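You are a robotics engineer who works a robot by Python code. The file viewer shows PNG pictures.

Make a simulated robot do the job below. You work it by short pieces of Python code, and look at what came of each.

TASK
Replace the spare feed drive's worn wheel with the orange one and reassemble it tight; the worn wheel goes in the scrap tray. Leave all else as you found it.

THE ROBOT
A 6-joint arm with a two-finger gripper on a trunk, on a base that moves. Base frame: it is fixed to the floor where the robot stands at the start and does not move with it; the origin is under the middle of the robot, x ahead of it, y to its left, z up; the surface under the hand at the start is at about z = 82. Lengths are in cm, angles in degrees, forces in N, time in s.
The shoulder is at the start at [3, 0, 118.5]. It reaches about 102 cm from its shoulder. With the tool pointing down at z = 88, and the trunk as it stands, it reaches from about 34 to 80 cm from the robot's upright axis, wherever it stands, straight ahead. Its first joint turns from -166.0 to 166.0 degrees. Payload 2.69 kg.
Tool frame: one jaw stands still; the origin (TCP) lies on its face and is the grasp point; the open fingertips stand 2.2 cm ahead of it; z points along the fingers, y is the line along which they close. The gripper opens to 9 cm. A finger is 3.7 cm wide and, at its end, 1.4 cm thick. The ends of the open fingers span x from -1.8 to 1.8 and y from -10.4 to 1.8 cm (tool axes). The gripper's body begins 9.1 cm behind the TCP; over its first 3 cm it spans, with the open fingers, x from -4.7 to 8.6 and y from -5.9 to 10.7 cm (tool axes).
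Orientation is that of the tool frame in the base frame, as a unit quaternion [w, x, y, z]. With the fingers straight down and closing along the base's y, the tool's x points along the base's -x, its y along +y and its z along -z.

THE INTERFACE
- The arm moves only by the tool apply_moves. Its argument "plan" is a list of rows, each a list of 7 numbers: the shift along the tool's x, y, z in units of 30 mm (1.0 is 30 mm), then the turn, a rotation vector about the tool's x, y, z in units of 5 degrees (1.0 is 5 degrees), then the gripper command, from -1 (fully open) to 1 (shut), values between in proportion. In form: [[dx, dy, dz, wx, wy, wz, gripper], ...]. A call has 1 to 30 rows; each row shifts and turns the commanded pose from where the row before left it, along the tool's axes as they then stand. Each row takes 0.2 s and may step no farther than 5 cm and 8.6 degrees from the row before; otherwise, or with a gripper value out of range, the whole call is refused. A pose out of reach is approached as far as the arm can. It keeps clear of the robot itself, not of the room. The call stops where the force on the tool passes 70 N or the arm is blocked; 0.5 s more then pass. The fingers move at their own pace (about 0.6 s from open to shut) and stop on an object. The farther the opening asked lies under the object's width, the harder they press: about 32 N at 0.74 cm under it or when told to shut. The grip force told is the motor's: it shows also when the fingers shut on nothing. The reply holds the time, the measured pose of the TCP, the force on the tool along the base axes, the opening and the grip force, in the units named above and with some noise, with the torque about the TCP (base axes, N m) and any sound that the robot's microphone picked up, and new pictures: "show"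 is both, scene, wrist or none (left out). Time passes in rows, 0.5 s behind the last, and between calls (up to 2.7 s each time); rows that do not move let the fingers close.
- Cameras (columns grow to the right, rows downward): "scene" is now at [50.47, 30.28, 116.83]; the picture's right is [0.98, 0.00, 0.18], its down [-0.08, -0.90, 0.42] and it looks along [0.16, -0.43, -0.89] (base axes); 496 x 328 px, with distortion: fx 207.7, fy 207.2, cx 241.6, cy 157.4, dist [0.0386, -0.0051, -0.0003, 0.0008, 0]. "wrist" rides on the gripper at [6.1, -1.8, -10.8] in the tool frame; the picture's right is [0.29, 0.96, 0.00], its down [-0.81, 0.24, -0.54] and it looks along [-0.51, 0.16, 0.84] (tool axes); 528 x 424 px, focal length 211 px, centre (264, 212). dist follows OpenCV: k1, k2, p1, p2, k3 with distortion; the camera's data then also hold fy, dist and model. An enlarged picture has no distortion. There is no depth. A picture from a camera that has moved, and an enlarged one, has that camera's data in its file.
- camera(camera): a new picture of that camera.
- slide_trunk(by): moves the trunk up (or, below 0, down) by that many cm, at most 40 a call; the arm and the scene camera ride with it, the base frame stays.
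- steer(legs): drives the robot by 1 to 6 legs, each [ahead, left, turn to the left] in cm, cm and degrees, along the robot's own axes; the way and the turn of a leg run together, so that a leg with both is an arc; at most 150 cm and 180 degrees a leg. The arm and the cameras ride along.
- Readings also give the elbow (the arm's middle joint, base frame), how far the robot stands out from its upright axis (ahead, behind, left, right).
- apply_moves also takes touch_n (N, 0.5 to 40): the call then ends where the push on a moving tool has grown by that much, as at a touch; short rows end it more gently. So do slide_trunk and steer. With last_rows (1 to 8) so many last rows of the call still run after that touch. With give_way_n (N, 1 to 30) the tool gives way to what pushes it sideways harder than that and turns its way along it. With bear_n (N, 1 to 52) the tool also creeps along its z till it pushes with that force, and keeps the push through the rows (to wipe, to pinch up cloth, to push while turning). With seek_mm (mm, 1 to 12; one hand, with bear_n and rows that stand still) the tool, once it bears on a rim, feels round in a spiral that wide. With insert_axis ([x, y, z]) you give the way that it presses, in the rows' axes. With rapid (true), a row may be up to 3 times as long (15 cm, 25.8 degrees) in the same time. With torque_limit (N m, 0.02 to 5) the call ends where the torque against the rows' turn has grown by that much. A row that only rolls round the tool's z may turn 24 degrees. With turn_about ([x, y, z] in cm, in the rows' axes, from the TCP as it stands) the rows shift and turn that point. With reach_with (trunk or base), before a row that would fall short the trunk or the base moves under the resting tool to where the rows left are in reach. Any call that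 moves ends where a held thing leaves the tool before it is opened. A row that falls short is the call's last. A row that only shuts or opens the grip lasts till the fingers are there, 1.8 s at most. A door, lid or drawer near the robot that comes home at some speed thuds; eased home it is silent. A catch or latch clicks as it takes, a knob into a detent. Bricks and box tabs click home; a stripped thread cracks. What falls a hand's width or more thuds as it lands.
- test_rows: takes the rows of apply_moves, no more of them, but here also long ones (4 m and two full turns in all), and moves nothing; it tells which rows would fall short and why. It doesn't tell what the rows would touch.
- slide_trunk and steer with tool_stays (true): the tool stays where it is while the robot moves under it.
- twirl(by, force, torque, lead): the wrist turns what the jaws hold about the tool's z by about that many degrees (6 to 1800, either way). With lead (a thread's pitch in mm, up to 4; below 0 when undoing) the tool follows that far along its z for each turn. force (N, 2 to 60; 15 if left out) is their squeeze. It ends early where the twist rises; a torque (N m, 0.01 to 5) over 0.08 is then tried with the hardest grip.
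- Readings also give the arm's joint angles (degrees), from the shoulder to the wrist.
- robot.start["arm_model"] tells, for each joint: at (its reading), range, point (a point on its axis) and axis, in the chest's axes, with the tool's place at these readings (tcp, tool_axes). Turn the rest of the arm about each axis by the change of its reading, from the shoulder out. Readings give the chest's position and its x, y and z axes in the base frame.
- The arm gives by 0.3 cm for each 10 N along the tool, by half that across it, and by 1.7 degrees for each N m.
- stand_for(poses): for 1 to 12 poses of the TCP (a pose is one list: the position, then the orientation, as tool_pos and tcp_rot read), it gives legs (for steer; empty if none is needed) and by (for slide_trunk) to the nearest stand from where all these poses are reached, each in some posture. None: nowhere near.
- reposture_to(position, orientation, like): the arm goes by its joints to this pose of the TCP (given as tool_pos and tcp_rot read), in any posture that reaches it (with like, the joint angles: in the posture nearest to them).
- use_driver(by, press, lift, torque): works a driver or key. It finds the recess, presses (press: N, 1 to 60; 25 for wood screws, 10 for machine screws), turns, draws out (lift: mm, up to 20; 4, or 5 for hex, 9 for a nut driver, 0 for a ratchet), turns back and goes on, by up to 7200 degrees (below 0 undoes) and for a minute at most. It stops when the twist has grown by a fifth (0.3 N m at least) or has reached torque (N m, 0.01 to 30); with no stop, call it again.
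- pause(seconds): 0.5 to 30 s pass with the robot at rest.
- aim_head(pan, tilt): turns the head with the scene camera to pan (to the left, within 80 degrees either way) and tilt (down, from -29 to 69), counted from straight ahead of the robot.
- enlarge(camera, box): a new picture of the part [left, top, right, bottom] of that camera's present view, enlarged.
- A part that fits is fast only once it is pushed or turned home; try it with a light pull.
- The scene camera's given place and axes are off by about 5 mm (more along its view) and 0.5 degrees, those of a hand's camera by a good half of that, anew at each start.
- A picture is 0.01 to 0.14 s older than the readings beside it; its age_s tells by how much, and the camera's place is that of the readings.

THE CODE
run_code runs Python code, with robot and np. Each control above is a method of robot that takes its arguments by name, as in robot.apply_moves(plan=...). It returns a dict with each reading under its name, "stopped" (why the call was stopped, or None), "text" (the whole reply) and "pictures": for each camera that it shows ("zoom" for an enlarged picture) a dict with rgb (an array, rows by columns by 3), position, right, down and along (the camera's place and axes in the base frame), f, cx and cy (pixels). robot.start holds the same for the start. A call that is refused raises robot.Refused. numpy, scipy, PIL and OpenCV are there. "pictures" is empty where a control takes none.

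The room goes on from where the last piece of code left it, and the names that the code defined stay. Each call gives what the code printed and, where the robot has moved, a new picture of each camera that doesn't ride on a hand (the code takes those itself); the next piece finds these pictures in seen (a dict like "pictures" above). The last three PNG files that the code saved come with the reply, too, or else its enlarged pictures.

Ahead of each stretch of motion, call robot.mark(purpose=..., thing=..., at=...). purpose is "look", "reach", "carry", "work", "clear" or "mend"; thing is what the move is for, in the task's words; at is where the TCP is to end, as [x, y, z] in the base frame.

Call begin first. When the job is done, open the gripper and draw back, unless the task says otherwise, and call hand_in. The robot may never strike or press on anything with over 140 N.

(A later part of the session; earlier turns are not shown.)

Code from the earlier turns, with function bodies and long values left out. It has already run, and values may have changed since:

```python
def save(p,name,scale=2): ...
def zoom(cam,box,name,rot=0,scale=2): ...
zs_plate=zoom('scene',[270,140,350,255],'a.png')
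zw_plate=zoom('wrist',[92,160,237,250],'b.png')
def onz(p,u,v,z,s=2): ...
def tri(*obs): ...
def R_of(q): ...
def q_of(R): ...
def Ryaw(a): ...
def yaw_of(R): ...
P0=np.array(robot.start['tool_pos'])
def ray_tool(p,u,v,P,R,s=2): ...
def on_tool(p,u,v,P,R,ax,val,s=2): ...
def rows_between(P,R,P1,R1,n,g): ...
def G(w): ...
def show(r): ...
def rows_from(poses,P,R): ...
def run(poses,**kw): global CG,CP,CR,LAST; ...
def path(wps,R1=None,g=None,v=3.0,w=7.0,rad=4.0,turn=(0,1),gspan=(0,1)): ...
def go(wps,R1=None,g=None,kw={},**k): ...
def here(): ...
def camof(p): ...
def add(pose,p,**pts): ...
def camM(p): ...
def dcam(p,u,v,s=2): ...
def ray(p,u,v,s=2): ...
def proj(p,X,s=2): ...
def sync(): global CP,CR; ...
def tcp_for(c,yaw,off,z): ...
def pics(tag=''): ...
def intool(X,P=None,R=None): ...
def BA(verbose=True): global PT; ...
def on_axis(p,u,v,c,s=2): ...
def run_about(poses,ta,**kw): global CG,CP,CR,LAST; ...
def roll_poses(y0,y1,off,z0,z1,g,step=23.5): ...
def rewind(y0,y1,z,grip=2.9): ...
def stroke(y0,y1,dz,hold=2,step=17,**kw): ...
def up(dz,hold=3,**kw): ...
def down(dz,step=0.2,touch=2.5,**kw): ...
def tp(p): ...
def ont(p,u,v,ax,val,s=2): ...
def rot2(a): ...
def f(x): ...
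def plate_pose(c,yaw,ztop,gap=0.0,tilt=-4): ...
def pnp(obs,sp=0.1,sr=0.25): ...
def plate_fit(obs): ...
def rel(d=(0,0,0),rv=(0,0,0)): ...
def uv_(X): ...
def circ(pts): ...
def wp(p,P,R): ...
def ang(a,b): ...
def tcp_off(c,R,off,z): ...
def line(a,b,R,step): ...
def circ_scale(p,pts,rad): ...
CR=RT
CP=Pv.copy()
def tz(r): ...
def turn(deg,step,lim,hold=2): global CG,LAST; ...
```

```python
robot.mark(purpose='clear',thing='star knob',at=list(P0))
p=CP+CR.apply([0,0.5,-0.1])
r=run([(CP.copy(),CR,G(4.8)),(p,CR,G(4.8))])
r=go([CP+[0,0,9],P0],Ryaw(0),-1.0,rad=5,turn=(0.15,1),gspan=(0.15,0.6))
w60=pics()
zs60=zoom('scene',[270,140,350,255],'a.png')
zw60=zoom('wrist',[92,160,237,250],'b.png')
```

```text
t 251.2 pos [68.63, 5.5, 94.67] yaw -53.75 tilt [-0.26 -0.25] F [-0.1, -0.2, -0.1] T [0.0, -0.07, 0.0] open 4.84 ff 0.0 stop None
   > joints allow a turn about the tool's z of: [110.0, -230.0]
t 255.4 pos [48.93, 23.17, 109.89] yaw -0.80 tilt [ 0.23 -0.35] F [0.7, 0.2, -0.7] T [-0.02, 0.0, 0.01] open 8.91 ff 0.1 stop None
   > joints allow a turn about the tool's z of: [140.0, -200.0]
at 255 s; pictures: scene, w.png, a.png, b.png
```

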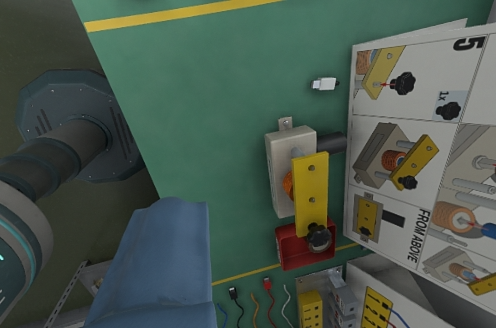

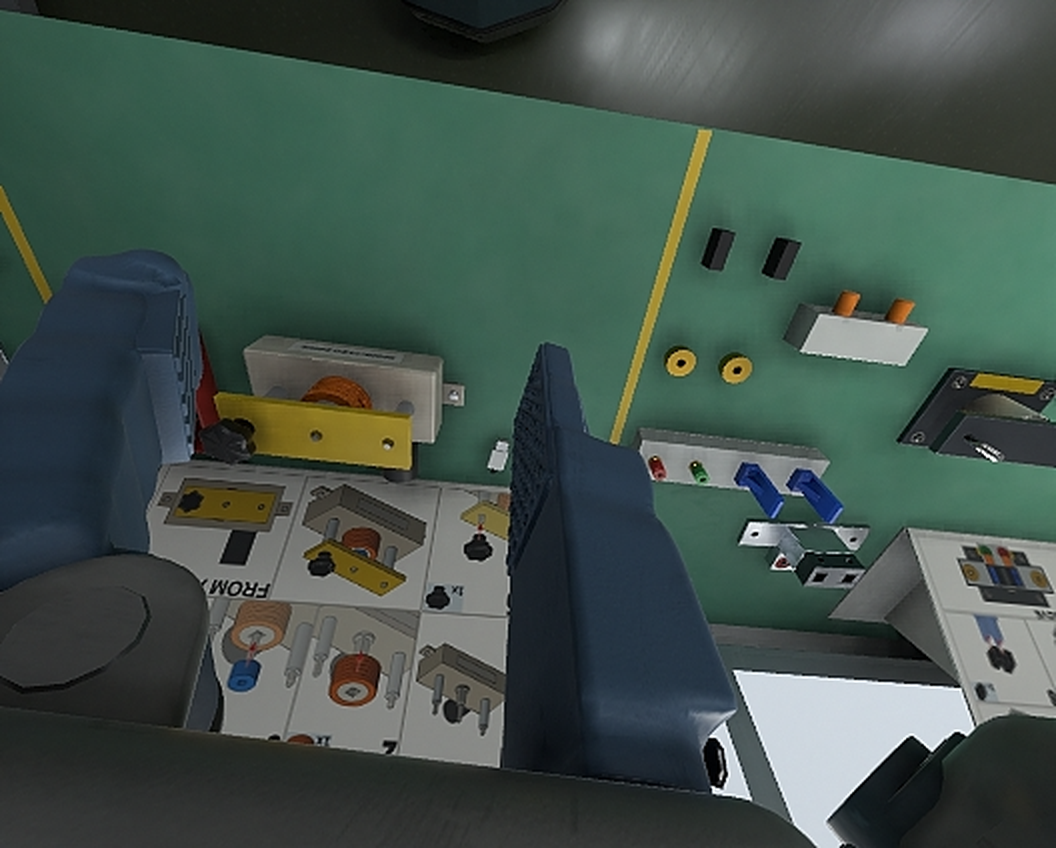

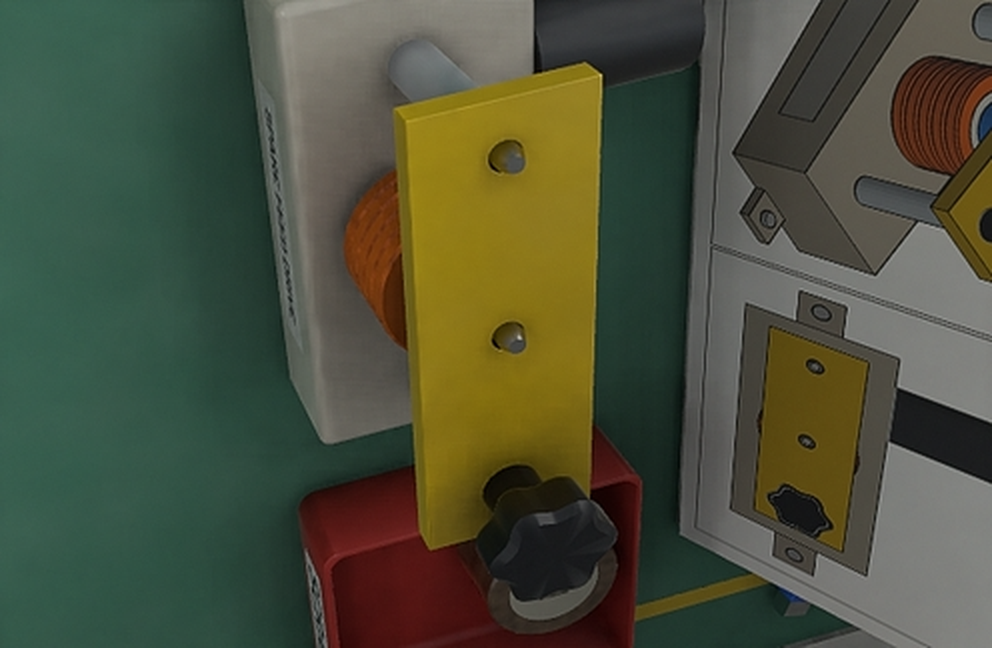

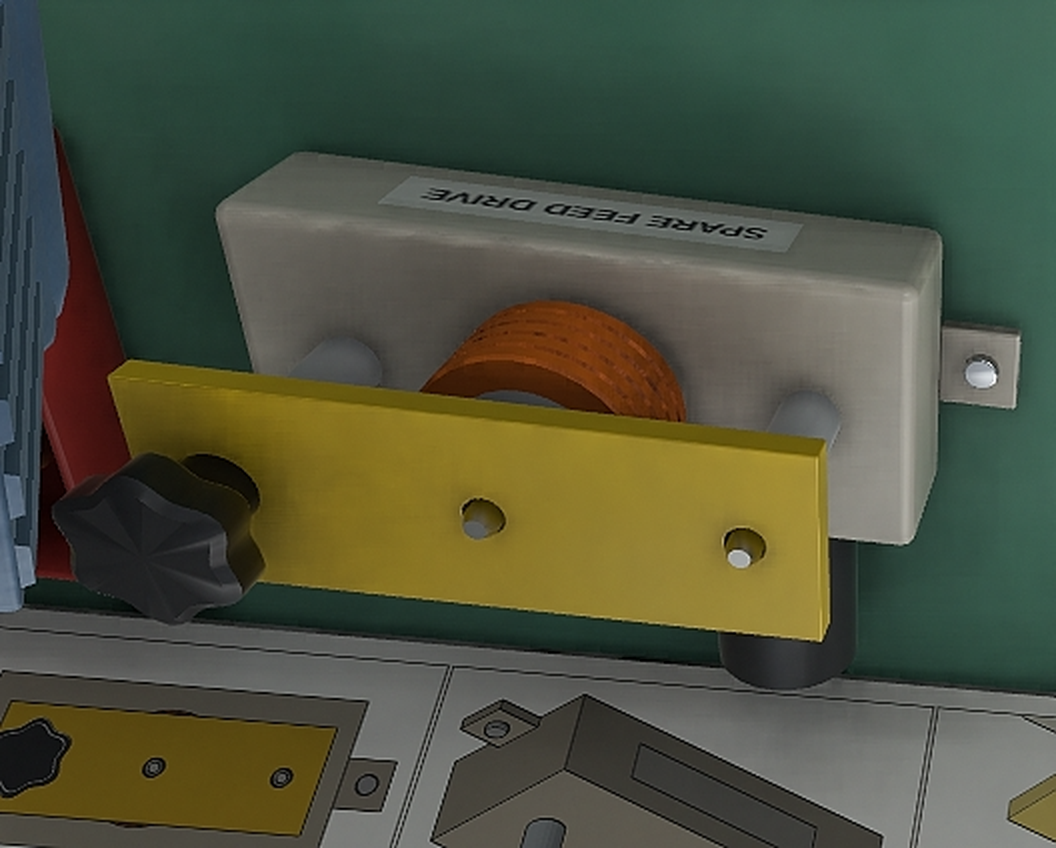

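```python
zw61=zoom('wrist',[80,190,160,254],'a.png')
zs61=zoom('scene',[270,215,350,275],'b.png')
Pv,Rv=pnp([(zw60,'pinC',(477,527)),(zw60,'pinL',(739,557)),(zw60,'k1',(281,777)),(zw60,'k2',(154,767)),(zs60,'pinL',(515,163)),(zs60,'pinC',(517,346)),(zs60,'k1',(815,367)),(zs60,'k2',(806,441))])
q=wp(zw60,Pv,Rv)
print('knob top now',on_axis(q,140,555,PT['knob']),'start',on_axis(zw_plate,127,555,PT['knob']))
print('plate at holes now',on_axis(q,483,518,PT['pinC'])[2],on_axis(q,745,547,PT['pinL'])[2],'start',on_axis(zw_plate,474,522,PT['pinC'])[2],on_axis(zw_plate,736,554,PT['pinL'])[2])
print('tray corner now',onz(zs60,641,478,85.5),'start',onz(zs_plate,638,487,85.5))
```

```text
pnp d [ 0.126 -0.038 -0.115] [-0.031  0.004 -0.078] res [-2.   1.2 -0.3  0.7 -0.9  0.5 -1.2  0.  -0.8 -1.2 -0.9 -1.9 -0.4 -1.6
 -0.1 -0.8]
knob top now [66.783  4.173 94.607] start [66.748  4.124 94.567]
plate at holes now 91.97670068225662 91.98447383406057 start 91.9176754530697 91.94980550633849
tray corner now [76.533 -3.335 85.5  ] start [76.401 -3.217 85.5  ]
at 255 s; pictures: a.png, b.png
```

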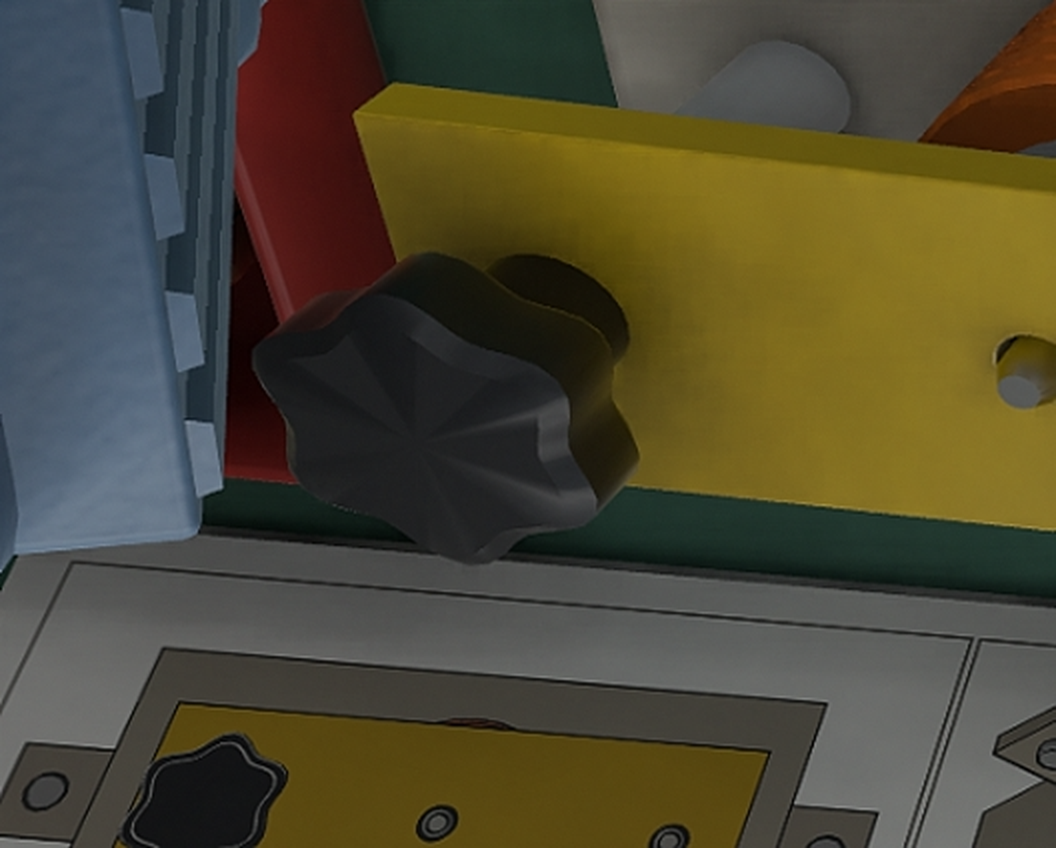

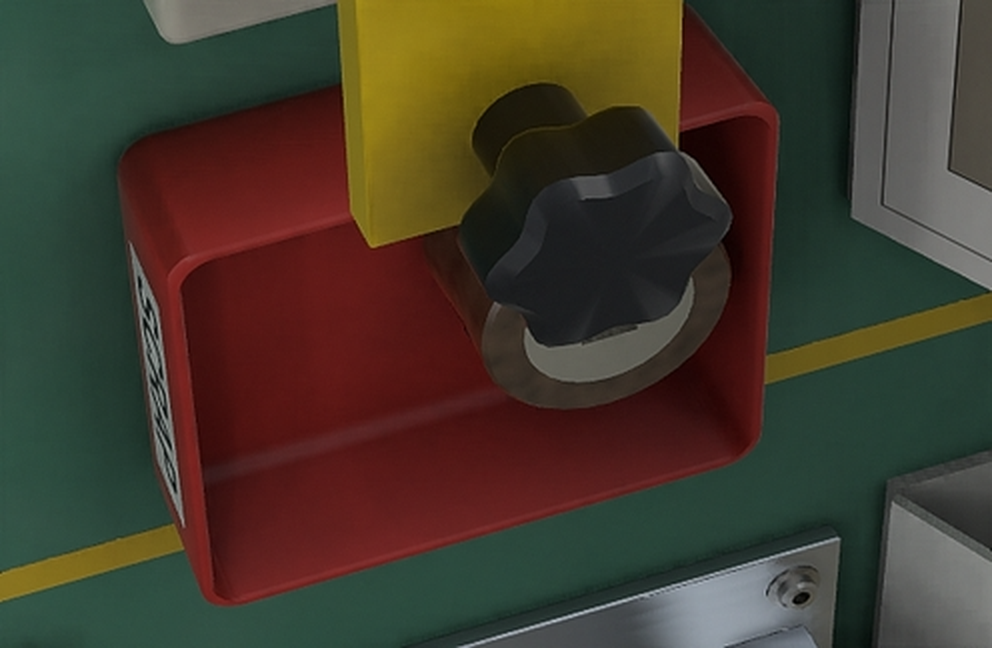

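Request:
hand_in()

```text
Handed in.
```

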